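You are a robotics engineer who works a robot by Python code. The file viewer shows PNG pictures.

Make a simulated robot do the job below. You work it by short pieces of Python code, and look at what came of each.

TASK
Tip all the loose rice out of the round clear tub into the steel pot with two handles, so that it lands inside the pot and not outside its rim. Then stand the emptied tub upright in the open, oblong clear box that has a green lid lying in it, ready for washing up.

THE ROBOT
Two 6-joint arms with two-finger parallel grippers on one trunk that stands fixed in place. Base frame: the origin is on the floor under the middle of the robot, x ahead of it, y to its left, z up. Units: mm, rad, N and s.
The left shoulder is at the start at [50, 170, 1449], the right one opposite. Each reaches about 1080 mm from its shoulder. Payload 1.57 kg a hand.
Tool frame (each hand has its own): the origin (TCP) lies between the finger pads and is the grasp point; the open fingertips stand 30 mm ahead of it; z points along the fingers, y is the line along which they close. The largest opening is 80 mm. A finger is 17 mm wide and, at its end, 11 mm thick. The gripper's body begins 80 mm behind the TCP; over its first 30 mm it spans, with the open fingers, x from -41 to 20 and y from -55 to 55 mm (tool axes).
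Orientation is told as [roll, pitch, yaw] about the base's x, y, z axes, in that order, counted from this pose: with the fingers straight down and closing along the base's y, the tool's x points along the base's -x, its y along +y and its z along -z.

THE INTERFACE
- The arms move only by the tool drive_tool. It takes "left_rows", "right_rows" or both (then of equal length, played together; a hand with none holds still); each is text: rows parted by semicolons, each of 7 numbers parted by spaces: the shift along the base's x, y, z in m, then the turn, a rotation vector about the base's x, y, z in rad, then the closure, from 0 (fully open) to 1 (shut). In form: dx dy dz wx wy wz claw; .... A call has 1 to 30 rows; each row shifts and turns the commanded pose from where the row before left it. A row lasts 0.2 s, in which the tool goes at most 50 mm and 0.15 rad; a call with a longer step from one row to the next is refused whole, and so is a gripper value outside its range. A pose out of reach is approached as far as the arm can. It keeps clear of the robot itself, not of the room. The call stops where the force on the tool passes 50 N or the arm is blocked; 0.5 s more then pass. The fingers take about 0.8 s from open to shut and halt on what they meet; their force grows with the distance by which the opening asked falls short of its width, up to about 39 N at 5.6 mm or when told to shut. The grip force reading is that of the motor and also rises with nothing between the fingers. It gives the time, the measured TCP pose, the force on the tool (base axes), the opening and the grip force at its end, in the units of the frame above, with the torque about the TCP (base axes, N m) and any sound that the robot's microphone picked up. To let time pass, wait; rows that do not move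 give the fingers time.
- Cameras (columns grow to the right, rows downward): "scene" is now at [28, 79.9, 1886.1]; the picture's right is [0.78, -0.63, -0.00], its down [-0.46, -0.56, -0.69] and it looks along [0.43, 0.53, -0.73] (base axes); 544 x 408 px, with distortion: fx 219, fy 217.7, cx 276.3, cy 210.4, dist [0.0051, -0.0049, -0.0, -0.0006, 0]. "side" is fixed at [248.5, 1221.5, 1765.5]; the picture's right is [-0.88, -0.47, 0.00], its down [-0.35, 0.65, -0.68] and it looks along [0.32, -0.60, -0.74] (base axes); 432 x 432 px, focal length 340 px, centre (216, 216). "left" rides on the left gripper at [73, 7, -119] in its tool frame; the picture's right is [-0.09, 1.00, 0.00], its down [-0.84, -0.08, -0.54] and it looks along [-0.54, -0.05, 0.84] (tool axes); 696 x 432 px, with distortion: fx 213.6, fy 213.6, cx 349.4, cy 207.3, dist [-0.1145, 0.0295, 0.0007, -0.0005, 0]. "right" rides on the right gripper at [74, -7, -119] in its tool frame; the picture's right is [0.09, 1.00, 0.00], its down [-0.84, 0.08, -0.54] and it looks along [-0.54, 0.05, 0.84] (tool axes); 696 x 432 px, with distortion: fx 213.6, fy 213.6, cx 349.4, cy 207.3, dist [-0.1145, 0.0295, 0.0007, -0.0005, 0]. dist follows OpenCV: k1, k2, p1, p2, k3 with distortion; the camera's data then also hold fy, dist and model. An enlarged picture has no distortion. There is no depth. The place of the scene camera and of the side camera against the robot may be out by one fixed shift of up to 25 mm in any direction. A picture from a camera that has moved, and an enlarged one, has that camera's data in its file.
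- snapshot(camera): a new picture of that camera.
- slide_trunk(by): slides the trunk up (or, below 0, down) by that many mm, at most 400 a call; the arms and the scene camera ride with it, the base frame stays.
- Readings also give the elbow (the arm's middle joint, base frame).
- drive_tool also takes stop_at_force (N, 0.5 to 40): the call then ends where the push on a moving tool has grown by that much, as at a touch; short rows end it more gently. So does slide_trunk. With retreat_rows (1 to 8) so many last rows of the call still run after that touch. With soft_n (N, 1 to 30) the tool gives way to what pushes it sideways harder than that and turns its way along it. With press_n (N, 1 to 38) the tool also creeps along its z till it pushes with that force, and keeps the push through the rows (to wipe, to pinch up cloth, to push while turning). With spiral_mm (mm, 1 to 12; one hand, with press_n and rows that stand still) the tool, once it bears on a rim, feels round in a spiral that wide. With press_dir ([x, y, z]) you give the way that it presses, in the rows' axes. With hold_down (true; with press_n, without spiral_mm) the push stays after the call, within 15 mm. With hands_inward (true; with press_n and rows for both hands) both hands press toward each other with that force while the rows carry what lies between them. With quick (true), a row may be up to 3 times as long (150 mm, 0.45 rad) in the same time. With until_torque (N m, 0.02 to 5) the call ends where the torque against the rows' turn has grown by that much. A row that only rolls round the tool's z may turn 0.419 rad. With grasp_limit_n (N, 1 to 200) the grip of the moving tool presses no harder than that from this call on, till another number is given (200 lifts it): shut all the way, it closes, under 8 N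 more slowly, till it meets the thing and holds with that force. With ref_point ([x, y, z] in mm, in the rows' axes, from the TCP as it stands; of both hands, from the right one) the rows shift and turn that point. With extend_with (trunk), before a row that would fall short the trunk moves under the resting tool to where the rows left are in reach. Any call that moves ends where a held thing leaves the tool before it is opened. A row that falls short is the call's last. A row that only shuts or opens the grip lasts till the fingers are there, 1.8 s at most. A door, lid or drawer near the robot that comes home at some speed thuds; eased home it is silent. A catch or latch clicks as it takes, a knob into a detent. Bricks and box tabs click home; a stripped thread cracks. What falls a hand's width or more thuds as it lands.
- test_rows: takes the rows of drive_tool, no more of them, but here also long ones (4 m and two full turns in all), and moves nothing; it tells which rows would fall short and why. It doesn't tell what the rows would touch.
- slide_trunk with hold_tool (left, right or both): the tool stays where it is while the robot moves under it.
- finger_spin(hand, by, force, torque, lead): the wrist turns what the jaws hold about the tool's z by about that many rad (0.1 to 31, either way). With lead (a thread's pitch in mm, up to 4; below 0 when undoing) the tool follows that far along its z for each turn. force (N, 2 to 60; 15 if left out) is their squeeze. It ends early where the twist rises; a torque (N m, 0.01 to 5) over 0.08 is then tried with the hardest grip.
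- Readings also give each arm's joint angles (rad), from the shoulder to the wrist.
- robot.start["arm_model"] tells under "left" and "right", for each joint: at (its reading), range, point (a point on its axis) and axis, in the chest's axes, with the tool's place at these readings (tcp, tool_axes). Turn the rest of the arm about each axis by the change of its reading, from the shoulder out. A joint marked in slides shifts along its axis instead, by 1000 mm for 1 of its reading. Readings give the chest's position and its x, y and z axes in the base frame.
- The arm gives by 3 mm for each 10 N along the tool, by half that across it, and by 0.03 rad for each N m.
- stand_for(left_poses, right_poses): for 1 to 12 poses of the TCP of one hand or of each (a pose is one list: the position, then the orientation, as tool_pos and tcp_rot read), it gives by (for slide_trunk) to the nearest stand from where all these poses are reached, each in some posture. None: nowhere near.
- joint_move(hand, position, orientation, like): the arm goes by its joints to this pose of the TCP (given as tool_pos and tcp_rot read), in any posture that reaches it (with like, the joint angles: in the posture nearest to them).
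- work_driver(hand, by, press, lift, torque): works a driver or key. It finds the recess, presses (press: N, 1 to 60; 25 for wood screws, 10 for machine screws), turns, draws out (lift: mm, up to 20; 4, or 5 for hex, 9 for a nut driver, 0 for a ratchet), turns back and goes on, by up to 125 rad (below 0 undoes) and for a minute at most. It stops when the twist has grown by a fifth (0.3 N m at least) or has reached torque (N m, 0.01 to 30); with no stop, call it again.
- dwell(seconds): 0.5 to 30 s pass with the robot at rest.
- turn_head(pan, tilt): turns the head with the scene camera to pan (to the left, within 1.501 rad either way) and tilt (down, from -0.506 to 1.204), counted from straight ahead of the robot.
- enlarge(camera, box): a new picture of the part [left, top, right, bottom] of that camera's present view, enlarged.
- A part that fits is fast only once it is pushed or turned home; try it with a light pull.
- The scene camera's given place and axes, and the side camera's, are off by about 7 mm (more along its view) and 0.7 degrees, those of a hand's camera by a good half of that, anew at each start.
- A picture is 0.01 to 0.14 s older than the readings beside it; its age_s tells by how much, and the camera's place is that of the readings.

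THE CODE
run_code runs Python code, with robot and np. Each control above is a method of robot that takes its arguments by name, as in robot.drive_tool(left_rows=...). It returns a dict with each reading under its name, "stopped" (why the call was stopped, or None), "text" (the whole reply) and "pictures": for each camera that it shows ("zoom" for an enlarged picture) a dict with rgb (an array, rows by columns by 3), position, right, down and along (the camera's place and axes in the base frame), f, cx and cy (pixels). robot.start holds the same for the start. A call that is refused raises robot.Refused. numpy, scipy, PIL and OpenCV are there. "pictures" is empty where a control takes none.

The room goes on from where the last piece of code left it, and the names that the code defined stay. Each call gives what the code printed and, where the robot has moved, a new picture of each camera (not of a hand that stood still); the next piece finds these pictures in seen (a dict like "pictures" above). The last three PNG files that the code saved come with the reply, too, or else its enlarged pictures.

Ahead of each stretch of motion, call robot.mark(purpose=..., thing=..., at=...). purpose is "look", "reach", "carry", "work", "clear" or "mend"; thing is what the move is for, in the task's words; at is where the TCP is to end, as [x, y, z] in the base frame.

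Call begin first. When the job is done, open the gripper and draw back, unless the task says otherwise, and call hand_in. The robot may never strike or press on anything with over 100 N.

Request:
begin()

```text
The code runs in /workdir/runs/start0.
clock: 0.0
left_tool_pos: [793.4, 169.1, 1227.7]
left_tcp_rot: [0.0, 0.0, 0.001]
left_force: [0.3, 0.8, 0.0]
left_moment: [0.0, 0.02, -0.01]
left_gripper_width: 80.0
left_grip_force: 0.0
left_joint angles: [0.0, 0.0, 0.157, 0.185, 0.0, -1.569, 0.0]
left_elbow: [692.7, 169.0, 1450.4]
right_tool_pos: [793.7, -170.3, 1226.0]
right_tcp_rot: [-0.001, 0.002, 0.001]
right_force: [-0.4, -0.5, -0.4]
right_moment: [-0.02, 0.01, 0.03]
right_gripper_width: 80.1
right_grip_force: 0.0
right_joint angles: [0.0, 0.0, 0.148, 0.194, 0.0, -1.571, 0.0]
right_elbow: [688.6, -172.1, 1447.3]
trunk travel left (down, up): [-954.0, 16.0]
chest position: [2.6, 0.0, 1449.0]
chest axes: [[1.0, 0.0, -0.0018], [0.0, 1.0, 0.0], [0.0018, 0.0, 1.0]]
head pan, tilt: [0.89, 0.813]
at 0 s; pictures: scene, right, left, side
```

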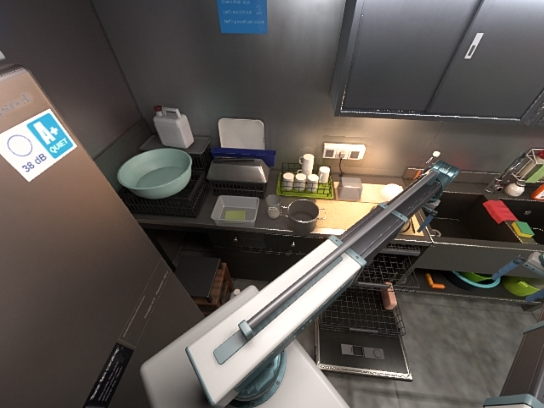

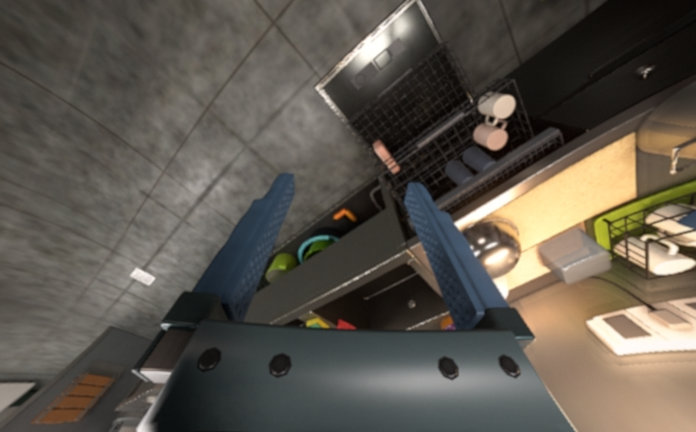

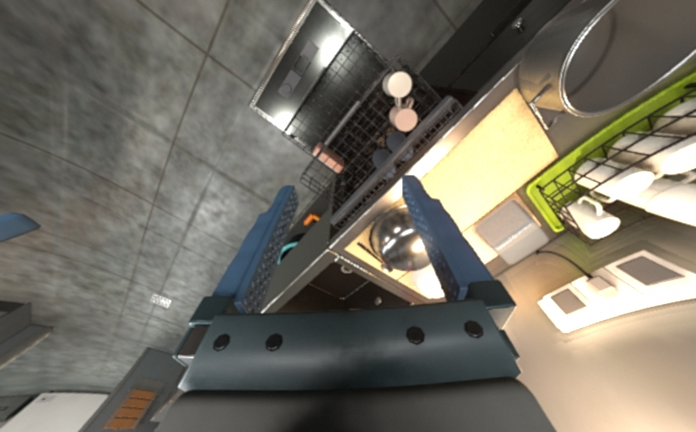

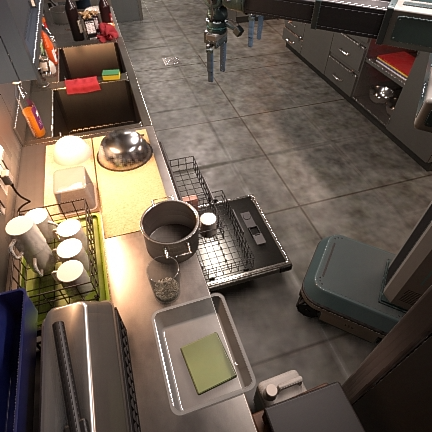

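```python
import pickle, json
from PIL import Image
print(robot.start.keys())
for k,v in robot.start['pictures'].items():
    print(k, {a:(b if a!='rgb' else b.shape) for a,b in v.items()})
print(robot.start['arm_model'])
a=robot.enlarge(camera='side', box=[120,180,240,320])
b=robot.enlarge(camera='side', box=[135,280,275,425])
c=robot.enlarge(camera='scene', box=[205,170,335,250])
for r in (a,b,c):
    print({a:(b if a!='rgb' else b.shape) for a,b in r['pictures']['zoom'].items()})
```

```text
dict_keys(['stopped', 'text', 'clock', 'left_tool_pos', 'left_tcp_rot', 'left_force', 'left_moment', 'left_gripper_width', 'left_grip_force', 'left_joint angles', 'left_elbow', 'right_tool_pos', 'right_tcp_rot', 'right_force', 'right_moment', 'right_gripper_width', 'right_grip_force', 'right_joint angles', 'right_elbow', 'trunk travel left (down, up)', 'chest position', 'chest axes', 'head pan, tilt', 'pictures', 'arm_model'])
scene {'position': array([  28. ,   79.9, 1886.1]), 'right': array([ 0.7773, -0.6291, -0.0014]), 'down': array([-0.4583, -0.5647, -0.6864]), 'along': array([ 0.431 ,  0.5341, -0.7273]), 'f': 219.0, 'cx': 276.3, 'cy': 210.4, 'fy': 217.7, 'dist': array([ 0.0051, -0.0049, -0.    , -0.0006,  0.    ]), 'model': 'radial', 'age_s': 0.039, 'rgb': (408, 544, 3)}
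right {'position': array([ 720.6, -175.1, 1345.8]), 'right': array([-0.0934,  0.9957, -0.0011]), 'down': array([0.8379, 0.0792, 0.54  ]), 'along': array([ 0.5377,  0.0495, -0.8416]), 'f': 213.6, 'cx': 349.4, 'cy': 207.3, 'fy': 213.6, 'dist': array([-0.1145,  0.0295,  0.0007, -0.0005,  0.    ]), 'model': 'radial', 'age_s': 0.021, 'rgb': (432, 696, 3)}
left {'position': array([ 720.3,  177.8, 1345.5]), 'right': array([ 9.320e-02,  9.957e-01, -3.000e-04]), 'down': array([ 0.8367, -0.0781,  0.542 ]), 'along': array([ 0.5397, -0.0508, -0.8403]), 'f': 213.6, 'cx': 349.4, 'cy': 207.3, 'fy': 213.6, 'dist': array([-0.1145,  0.0295,  0.0007, -0.0005,  0.    ]), 'model': 'radial', 'age_s': 0.018, 'rgb': (432, 696, 3)}
side {'position': array([ 248.5, 1221.5, 1765.5]), 'right': array([-0.8833, -0.4688,  0.    ]), 'down': array([-0.3451,  0.6502, -0.6769]), 'along': array([ 0.3173, -0.5979, -0.7361]), 'f': 340.3, 'cx': 216.0, 'cy': 216.0, 'age_s': 0.089, 'rgb': (432, 432, 3)}
{'left': {'at': [0.0, 0.0, 0.15656, 0.18483, 0.0, -1.56975, 0.0], 'range': [[-1.8675, 1.8675], [0.0, 0.0], [0.0, 0.24435], [0.0, 0.24435], [-2.86234, 2.86234], [-2.00713, 2.00713], [-3.00197, 3.00197]], 'point': [[47.6, 170.0, -109.2], [47.4, 170.0, 0.8], [484.0, 170.0, 1.6], [688.9, 170.0, 1.9], [688.9, 170.0, 1.9], [788.9, 170.0, 2.1], [789.0, 170.0, -62.9]], 'axis': [[-0.0018, 0.0, 1.0], [0.0, 0.0, 0.0], [1.0, 0.0, 0.0018], [1.0, 0.0, 0.0018], [-1.0, 0.0, -0.0018], [0.0, -1.0, -0.0001], [-0.0028, -0.0001, 1.0]], 'slides': [False, False, True, True, False, False, False], 'tcp': [789.5, 170.0, -217.9], 'tool_axes': [[-1.0, 0.0, -0.0028], [0.0, 1.0, 0.0001], [0.0028, 0.0001, -1.0]]}, 'right': {'at': [0.0, 0.00017, 0.14765, 0.19373, 0.0, -1.5701, 0.0], 'range': [[-1.8675, 1.8675], [0.0, 0.0], [0.0, 0.24435], [0.0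, 0.24435], [-2.86234, 2.86234], [-2.00713, 2.00713], [-3.00197, 3.00197]], 'point': [[47.6, -170.0, -109.2], [47.4, -170.0, 0.8], [475.1, -170.0, 1.6], [688.9, -170.0, 1.9], [688.9, -170.0, 1.9], [788.9, -170.0, 2.1], [789.0, -170.0, -62.9]], 'axis': [[0.0018, 0.0, -1.0], [0.0, 0.0, 0.0], [1.0, 0.0, 0.0018], [1.0, 0.0, 0.0018], [1.0, 0.0, 0.0018], [0.0, -1.0, 0.0001], [0.0025, -0.0001, -1.0]], 'slides': [False, False, True, True, False, False, False], 'tcp': [789.4, -170.0, -217.9], 'tool_axes': [[-1.0, 0.0001, -0.0025], [0.0001, 1.0, -0.0001], [0.0025, -0.0001, -1.0]]}}
{'position': array([ 248.5, 1221.5, 1765.5]), 'right': array([-0.8833, -0.4688,  0.    ]), 'down': array([-0.3451,  0.6502, -0.6769]), 'along': array([ 0.3173, -0.5979, -0.7361]), 'f': 1050.0, 'cx': 327.1, 'cy': 111.1, 'age_s': 0.089, 'rgb': (432, 432, 3)}
{'position': array([ 248.5, 1221.5, 1765.5]), 'right': array([-0.8833, -0.4688,  0.    ]), 'down': array([-0.3451,  0.6502, -0.6769]), 'along': array([ 0.3173, -0.5979, -0.7361]), 'f': 1013.8, 'cx': 248.8, 'cy': -190.7, 'age_s': 0.089, 'rgb': (432, 432, 3)}
{'position': array([  28. ,   79.9, 1886.1]), 'right': array([ 0.7773, -0.6291, -0.0014]), 'down': array([-0.4583, -0.5647, -0.6864]), 'along': array([ 0.431 ,  0.5341, -0.7273]), 'f': 917.5, 'cx': 298.1, 'cy': 206.5, 'age_s': 0.039, 'rgb': (410, 544, 3)}
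at 0 s; pictures: 002_zoom.png, 003_zoom.png, 004_zoom.png
```

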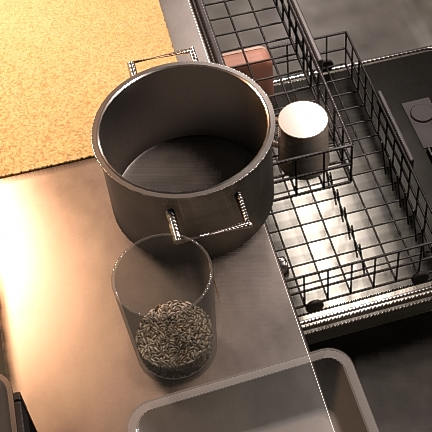

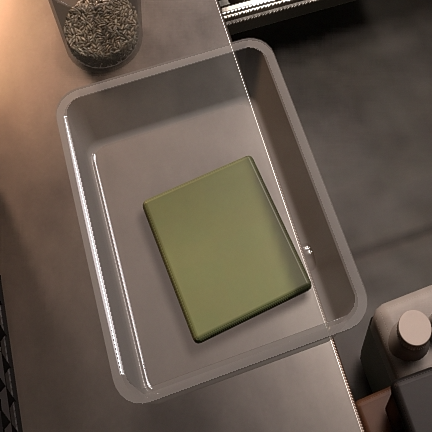

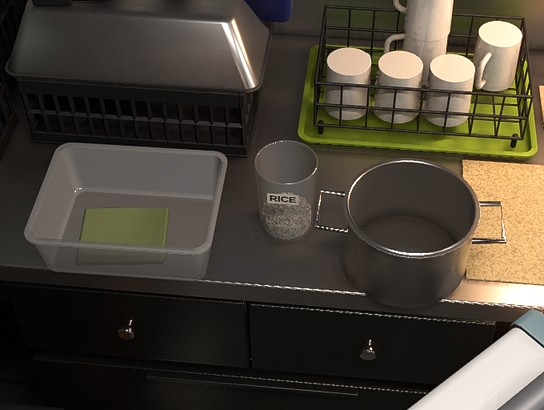

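```python
import cv2
def ray(c,u,v):
    x=(u-c['cx'])/c['f']; y=(v-c['cy'])/c.get('fy',c['f'])
    if 'dist' in c:
        K=np.array([[c['f'],0,c['cx']],[0,c.get('fy',c['f']),c['cy']],[0,0,1.]])
        p=cv2.undistortPointsIter(np.array([[[u,v]]],float),K,np.array(c['dist'],float),None,None,(cv2.TERM_CRITERIA_COUNT|cv2.TERM_CRITERIA_EPS,100,1e-9))[0,0]; x,y=p
    d=np.array(c['right'])*x+np.array(c['down'])*y+np.array(c['along'])
    return np.array(c['position'],float), d/np.linalg.norm(d)
def onz(c,u,v,z):
    o,d=ray(c,u,v); return o+d*(z-o[2])/d[2]
def proj(c,P):
    P=np.atleast_2d(np.array(P,float))-c['position']
    x=P@c['right']/(P@c['along']); y=P@c['down']/(P@c['along'])
    if 'dist' in c:
        k1,k2,p1,p2,k3=c['dist']; r2=x*x+y*y
        s=1+k1*r2+k2*r2*r2+k3*r2**3
        x,y=x*s+2*p1*x*y+p2*(r2+2*x*x), y*s+p1*(r2+2*y*y)+2*p2*x*y
    return np.stack([x*c['f']+c['cx'], y*c.get('fy',c['f'])+c['cy']],1)
def tri(*obs):
    A=np.zeros((3,3)); b=np.zeros(3); rs=[]
    for c,u,v in obs:
        o,d=ray(c,u,v); M=np.eye(3)-np.outer(d,d); A+=M; b+=M@o; rs.append((o,M))
    p=np.linalg.solve(A,b)
    return p,[float(np.linalg.norm(M@(p-o))) for o,M in rs]
def zoom(cam,box):
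    return robot.enlarge(camera=cam,box=box)['pictures']['zoom']
def save(c,name,s=2):
    im=Image.fromarray(np.array(c['rgb'],dtype=np.uint8)); im=im.resize((im.width*s,im.height*s),Image.BICUBIC); im.save(name)
Z={}
Z['side_a']=a['pictures']['zoom']; Z['side_b']=b['pictures']['zoom']; Z['scene_c']=c['pictures']['zoom']
Z['side_t']=zoom('side',[128,240,200,312])
Z['scene_t']=zoom('scene',[250,182,330,242])
save(Z['side_t'],'st.png'); save(Z['scene_t'],'sc.png'); save(Z['scene_c'],'scc.png')
```

```text
at 0 s; pictures: st.png, sc.png, scc.png
```

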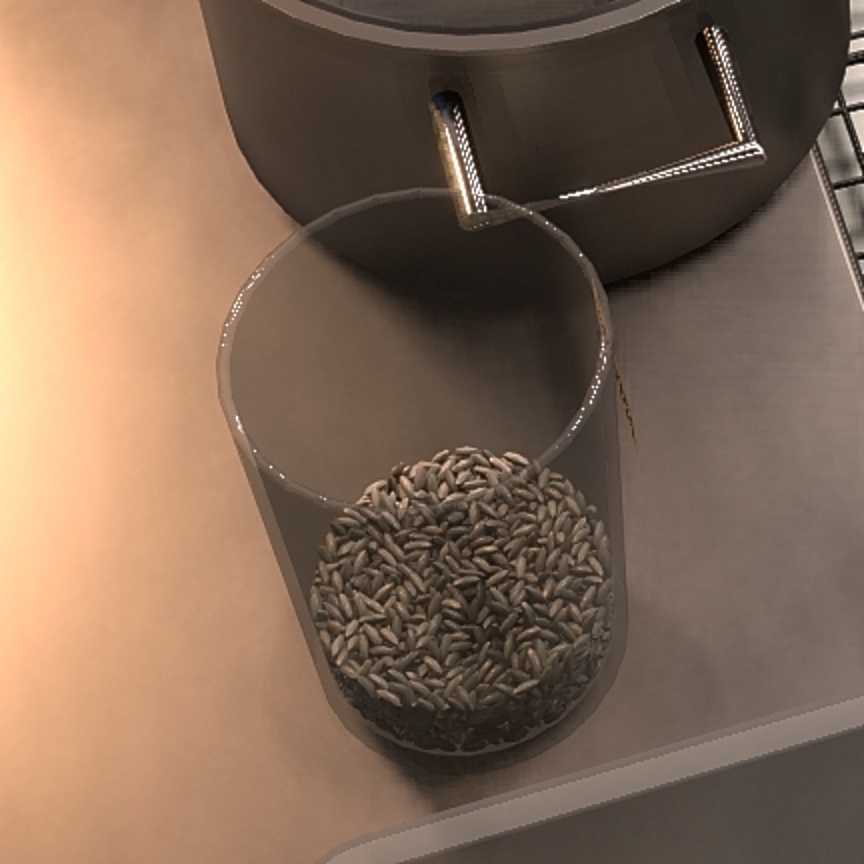

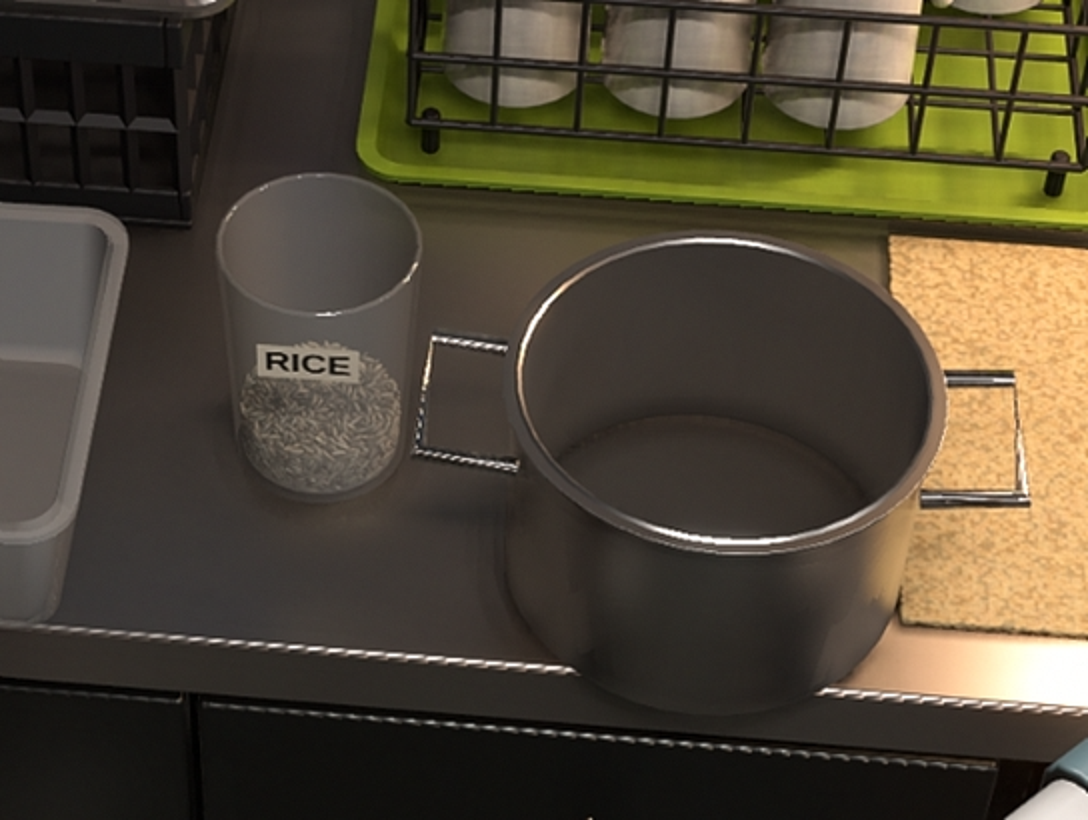

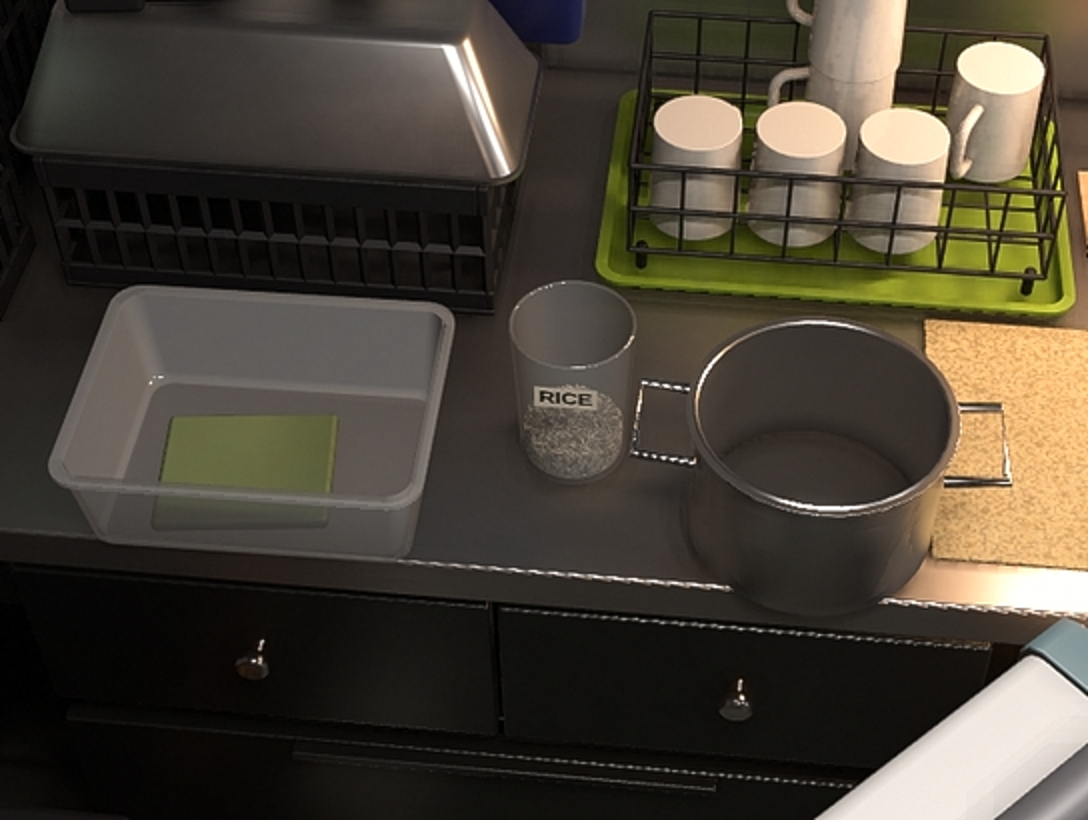

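```python
np.set_printoptions(precision=1,suppress=True)
def h(c,u,v,s=2): return (Z[c],(u+0.5)/s-0.5,(v+0.5)/s-0.5)
print('handle far',tri(h('scene_t',433,337),h('side_t',472,222)))
print('handle near',tri(h('scene_t',416,453),h('side_t',762,152)))
print('handle2 far',tri(h('scene_t',1013,377),h('side_a',131,63,1)))
print('handle2 near',tri(h('scene_t',1027,499),h('side_a',194,49,1)))
for p,q in [((170,416),(194,341)),((338,416),(143,202)),((328,521),(249,155)),((153,527),(311,285))]:
    print('lid',tri(h('scene_c',*p),h('side_b',*q,1)))
print('tub rim c',tri(h('scene_t',320,244),h('side_t',415,352)))
print('pot rim c',tri(h('scene_t',725,392),h('side_a',186,129,1)))
Z['left_0']=zoom('left',[500,0,696,160])
save(Z['left_0'],'l0.png'); save(Z['side_a'],'sa.png'); save(Z['side_b'],'sb.png')
```

```text
handle far (array([639.8, 775.4, 946. ]), [8.017762005079753, 8.01776200508003])
handle near (array([587.8, 725.1, 948. ]), [7.559603776731719, 7.559603776731773])
handle2 far (array([819.7, 597.1, 945.8]), [6.441126258369189, 6.441126258368993])
handle2 near (array([771.3, 545. , 945.1]), [6.071234005209435, 6.071234005209395])
lid (array([ 389.2, 1032.7,  866. ]), [10.988166453721147, 10.988166453721313])
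lid (array([488.5, 955. , 863.2]), [9.061072745661114, 9.061072745661267])
lid (array([425.4, 872.1, 861.9]), [9.386794004710625, 9.386794004710683])
lid (array([324.9, 947.5, 860.7]), [10.578958325100976, 10.57895832510103])
tub rim c (array([617.3, 828.2, 976.5]), [7.123756586917268, 7.123756586917306])
pot rim c (array([704.5, 660.4, 960.5]), [6.202070307351395, 6.202070307351239])
at 0 s; pictures: l0.png, sa.png, sb.png
```

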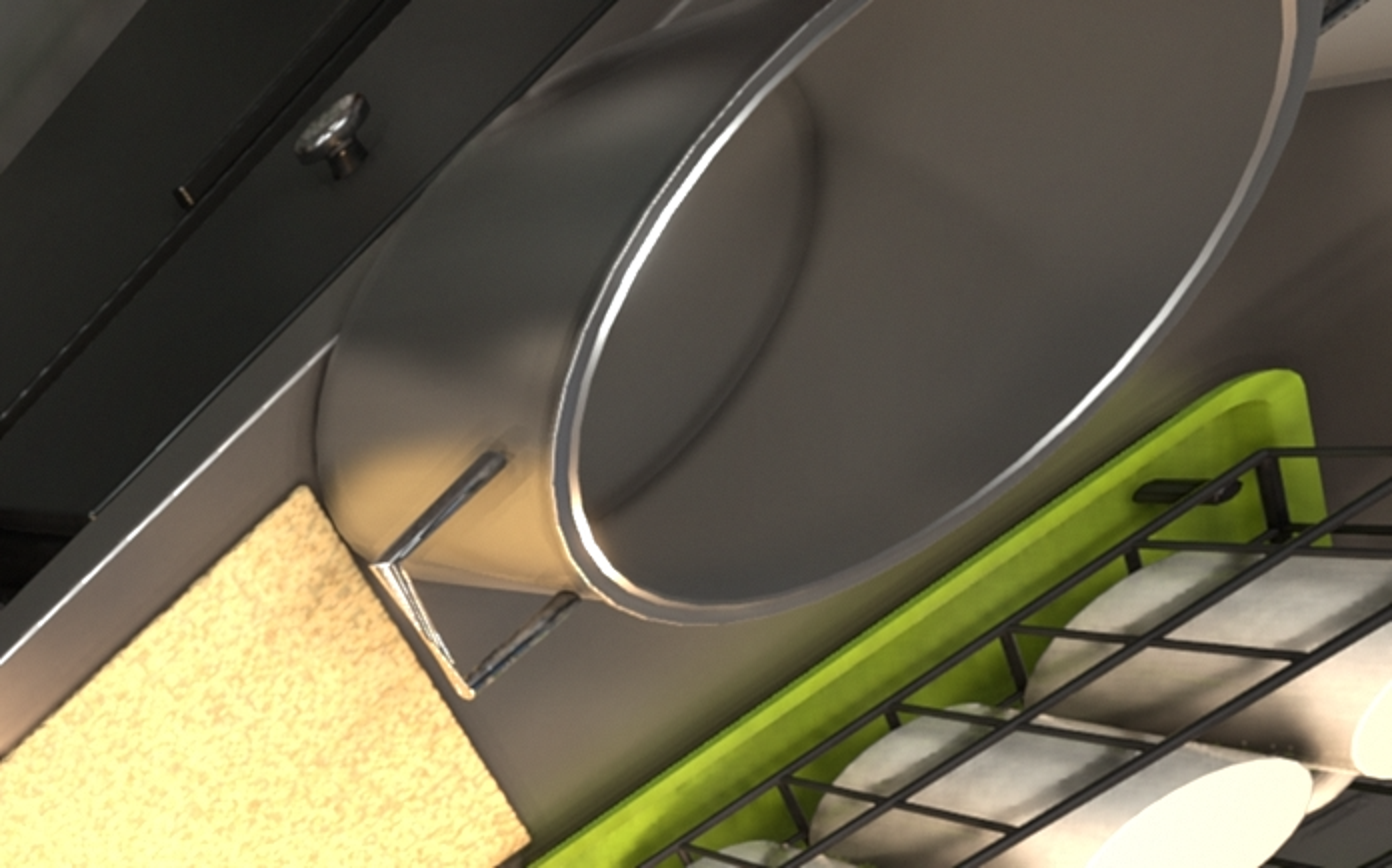

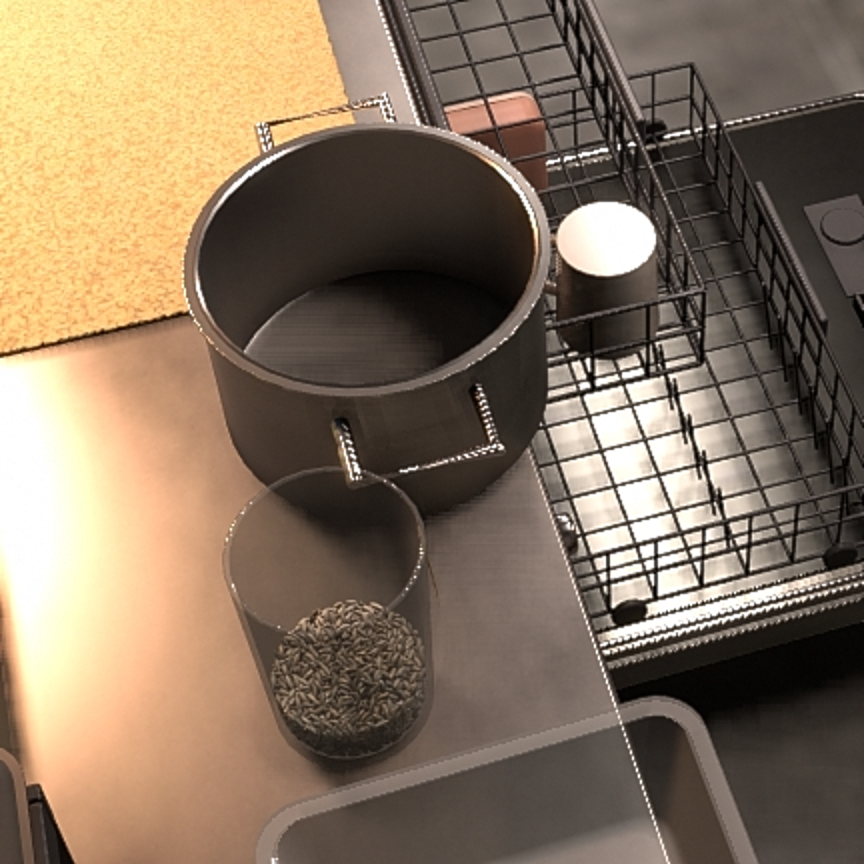

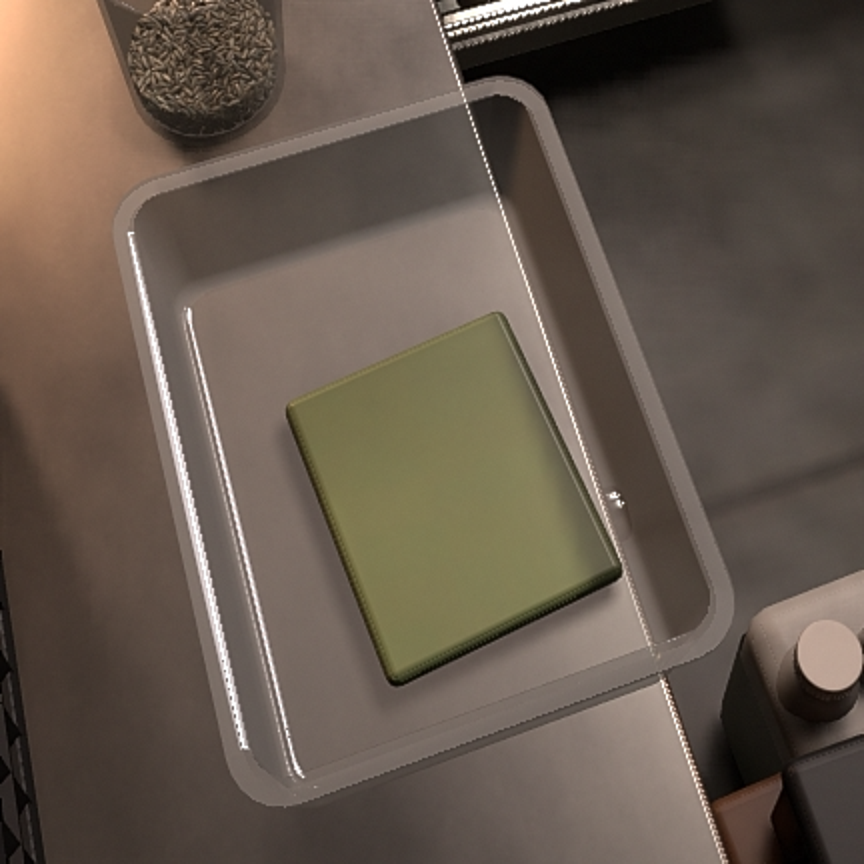

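```python
Z['side_g']=zoom('side',[190,0,280,90])
Z['scene_g']=zoom('scene',[390,150,480,250])
Z['scene_r']=zoom('scene',[470,235,544,295])
save(Z['side_g'],'a.png'); save(Z['scene_g'],'b.png'); save(Z['scene_r'],'c.png')
for hand in ('left','right'):
    p=np.array(robot.start[hand+'_tool_pos'])
    for s in (1,-1):
        q=p+[0,s*45,-30]
        print(hand,s,proj(Z['side_g'],q)*2,proj(Z['scene_g'],q)*2,proj(Z['scene_r'],q)*2)
```

```text
left 1 [[224.8 817.8]] [[261.8 585.4]] [[-903.4 -183.1]]
left -1 [[336.4 718.7]] [[436.8 696.5]] [[-614.1    0.7]]
right 1 [[599.8 487.9]] [[1040.8 1083.3]] [[384.7 640.4]]
right -1 [[681.8 415. ]] [[1318.  1259.6]] [[843.  931.9]]
at 0 s; pictures: a.png, b.png, c.png
```

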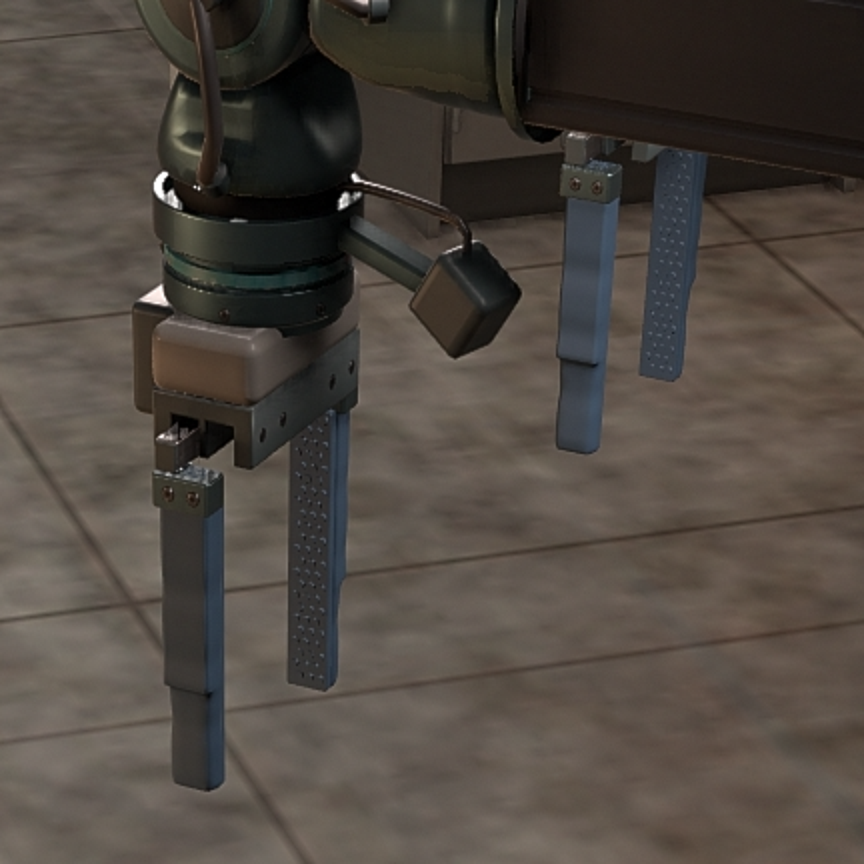

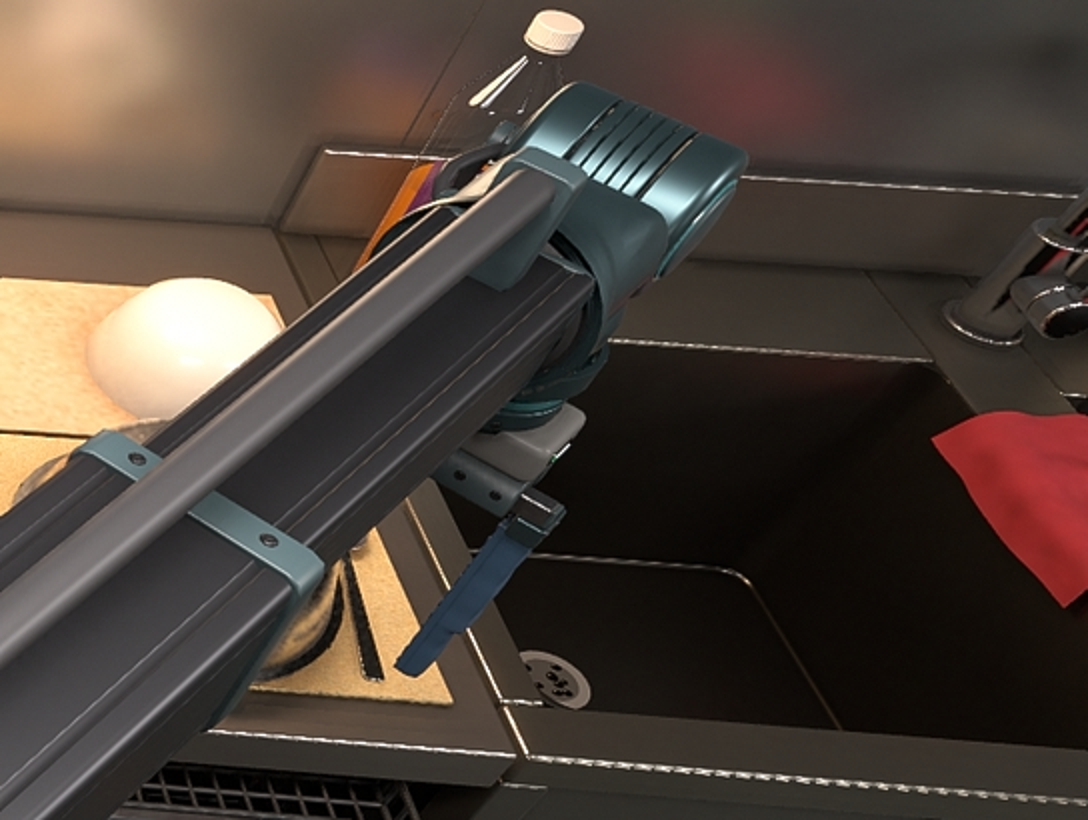

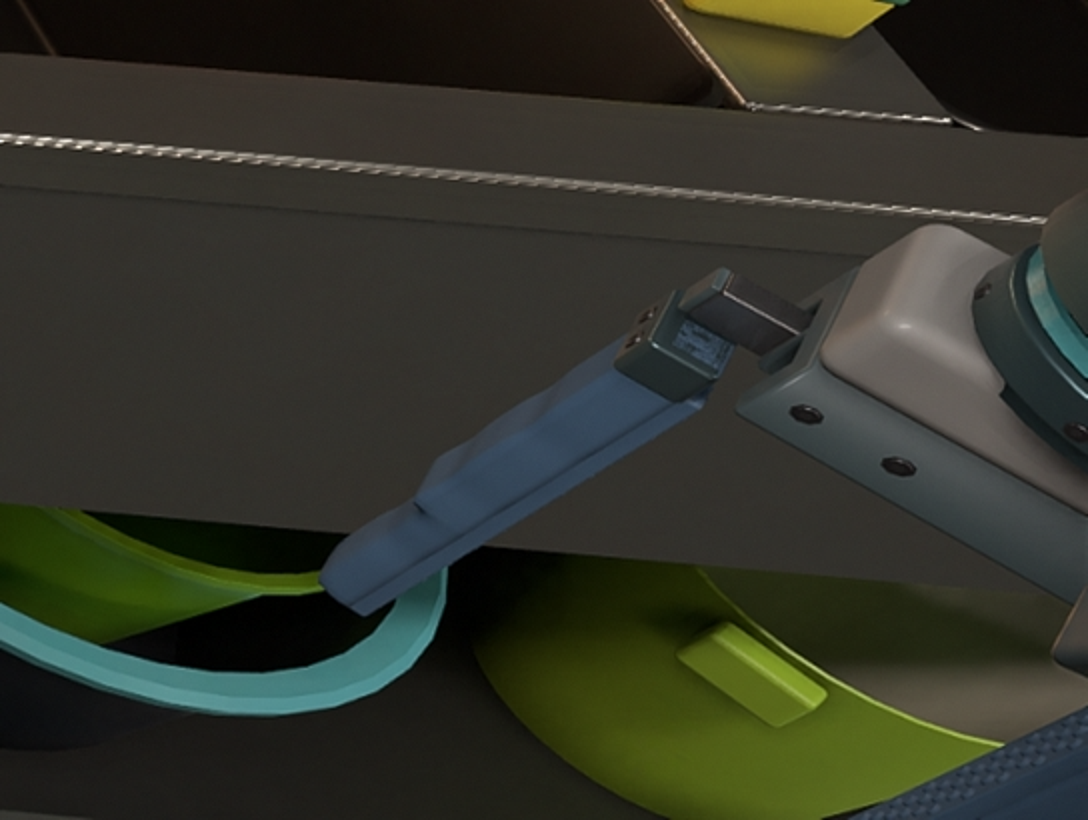

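```python
Z['right_0']=zoom('right',[500,110,696,300])
Z['left_1']=zoom('left',[380,70,600,290])
Z['side_m']=zoom('side',[30,110,190,270])
save(Z['right_0'],'a.png'); save(Z['left_1'],'b.png'); save(Z['side_m'],'c.png')
```

```text
at 0 s; pictures: a.png, b.png, c.png
```

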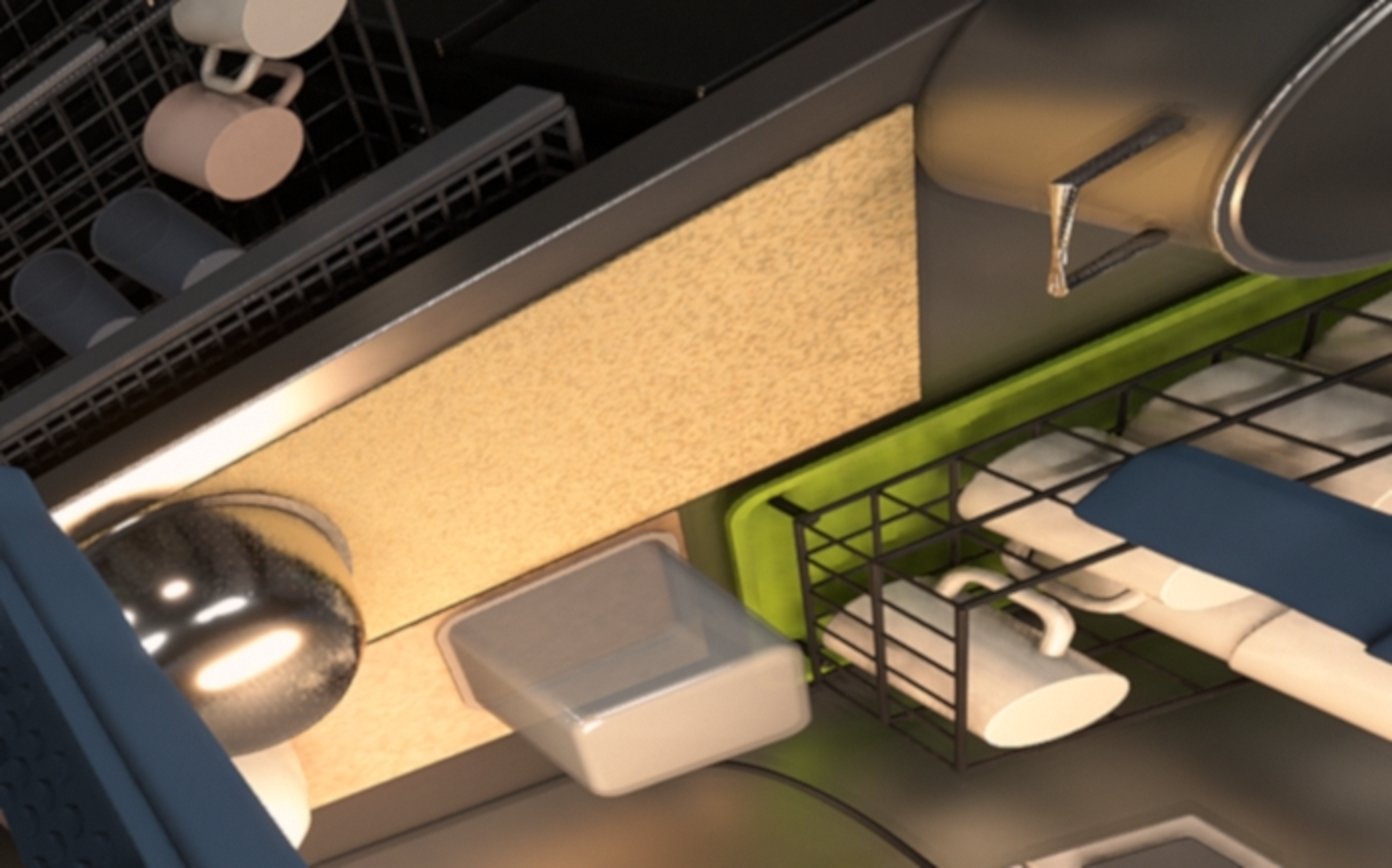

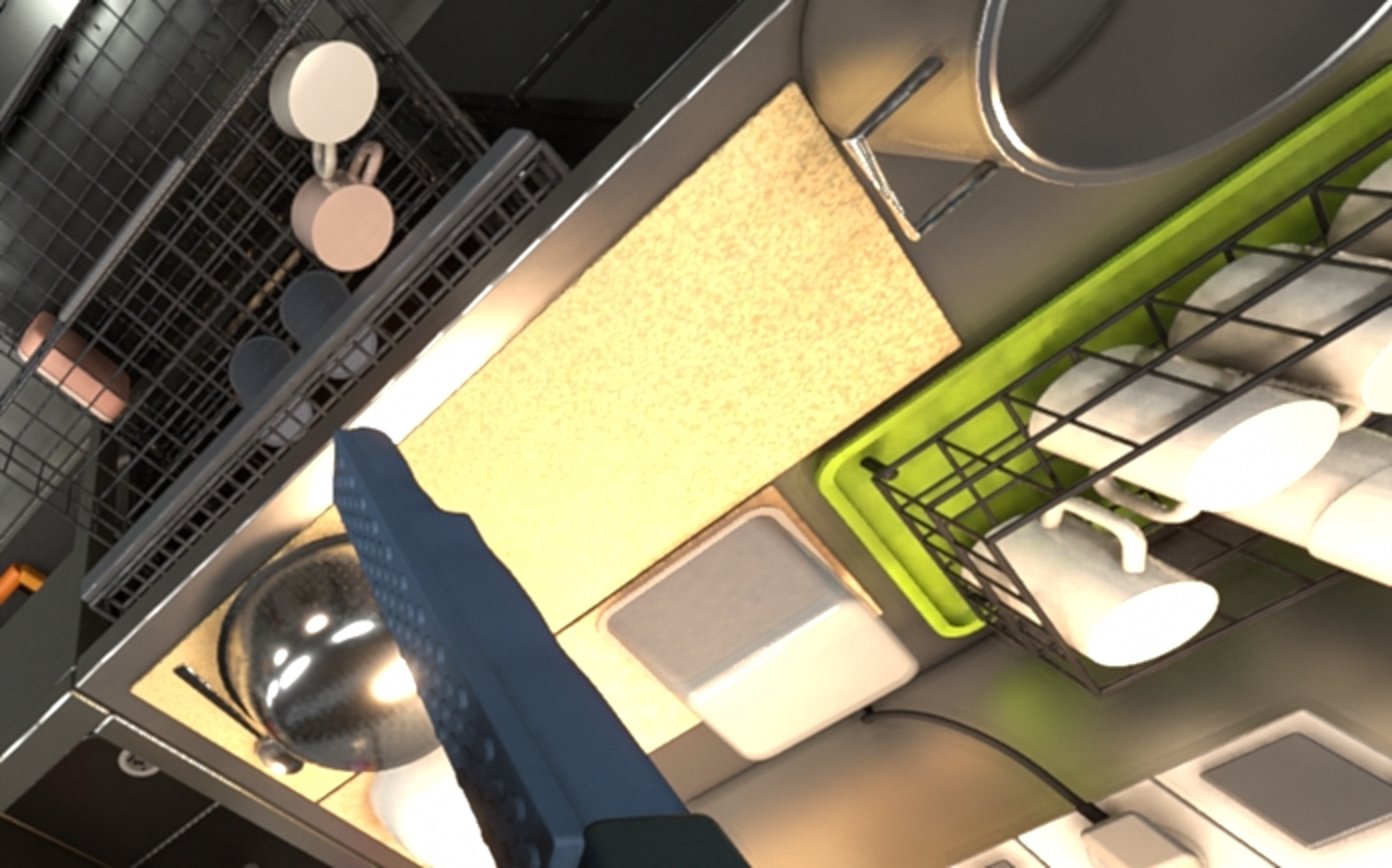

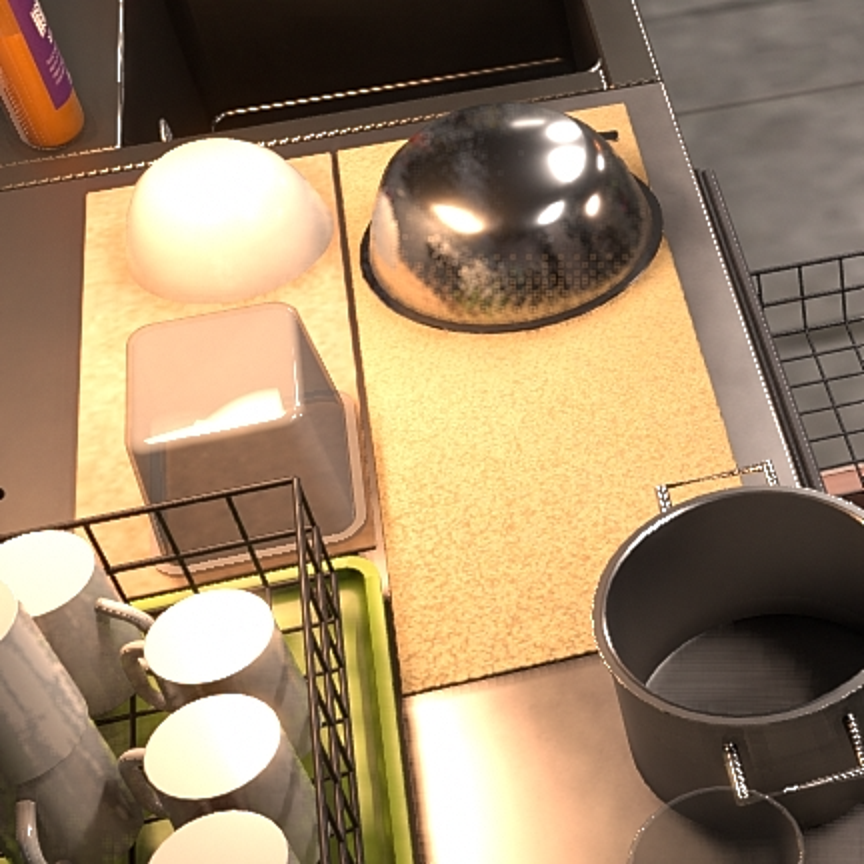

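```python
Z['scene_m']=zoom('scene',[300,140,420,240])
Z['scene_w']=zoom('scene',[100,90,300,270])
Z['side_w']=zoom('side',[200,200,432,432])
save(Z['scene_m'],'a.png'); save(Z['scene_w'],'b.png'); save(Z['side_w'],'c.png')
```

```text
at 0 s; pictures: a.png, b.png, c.png
```

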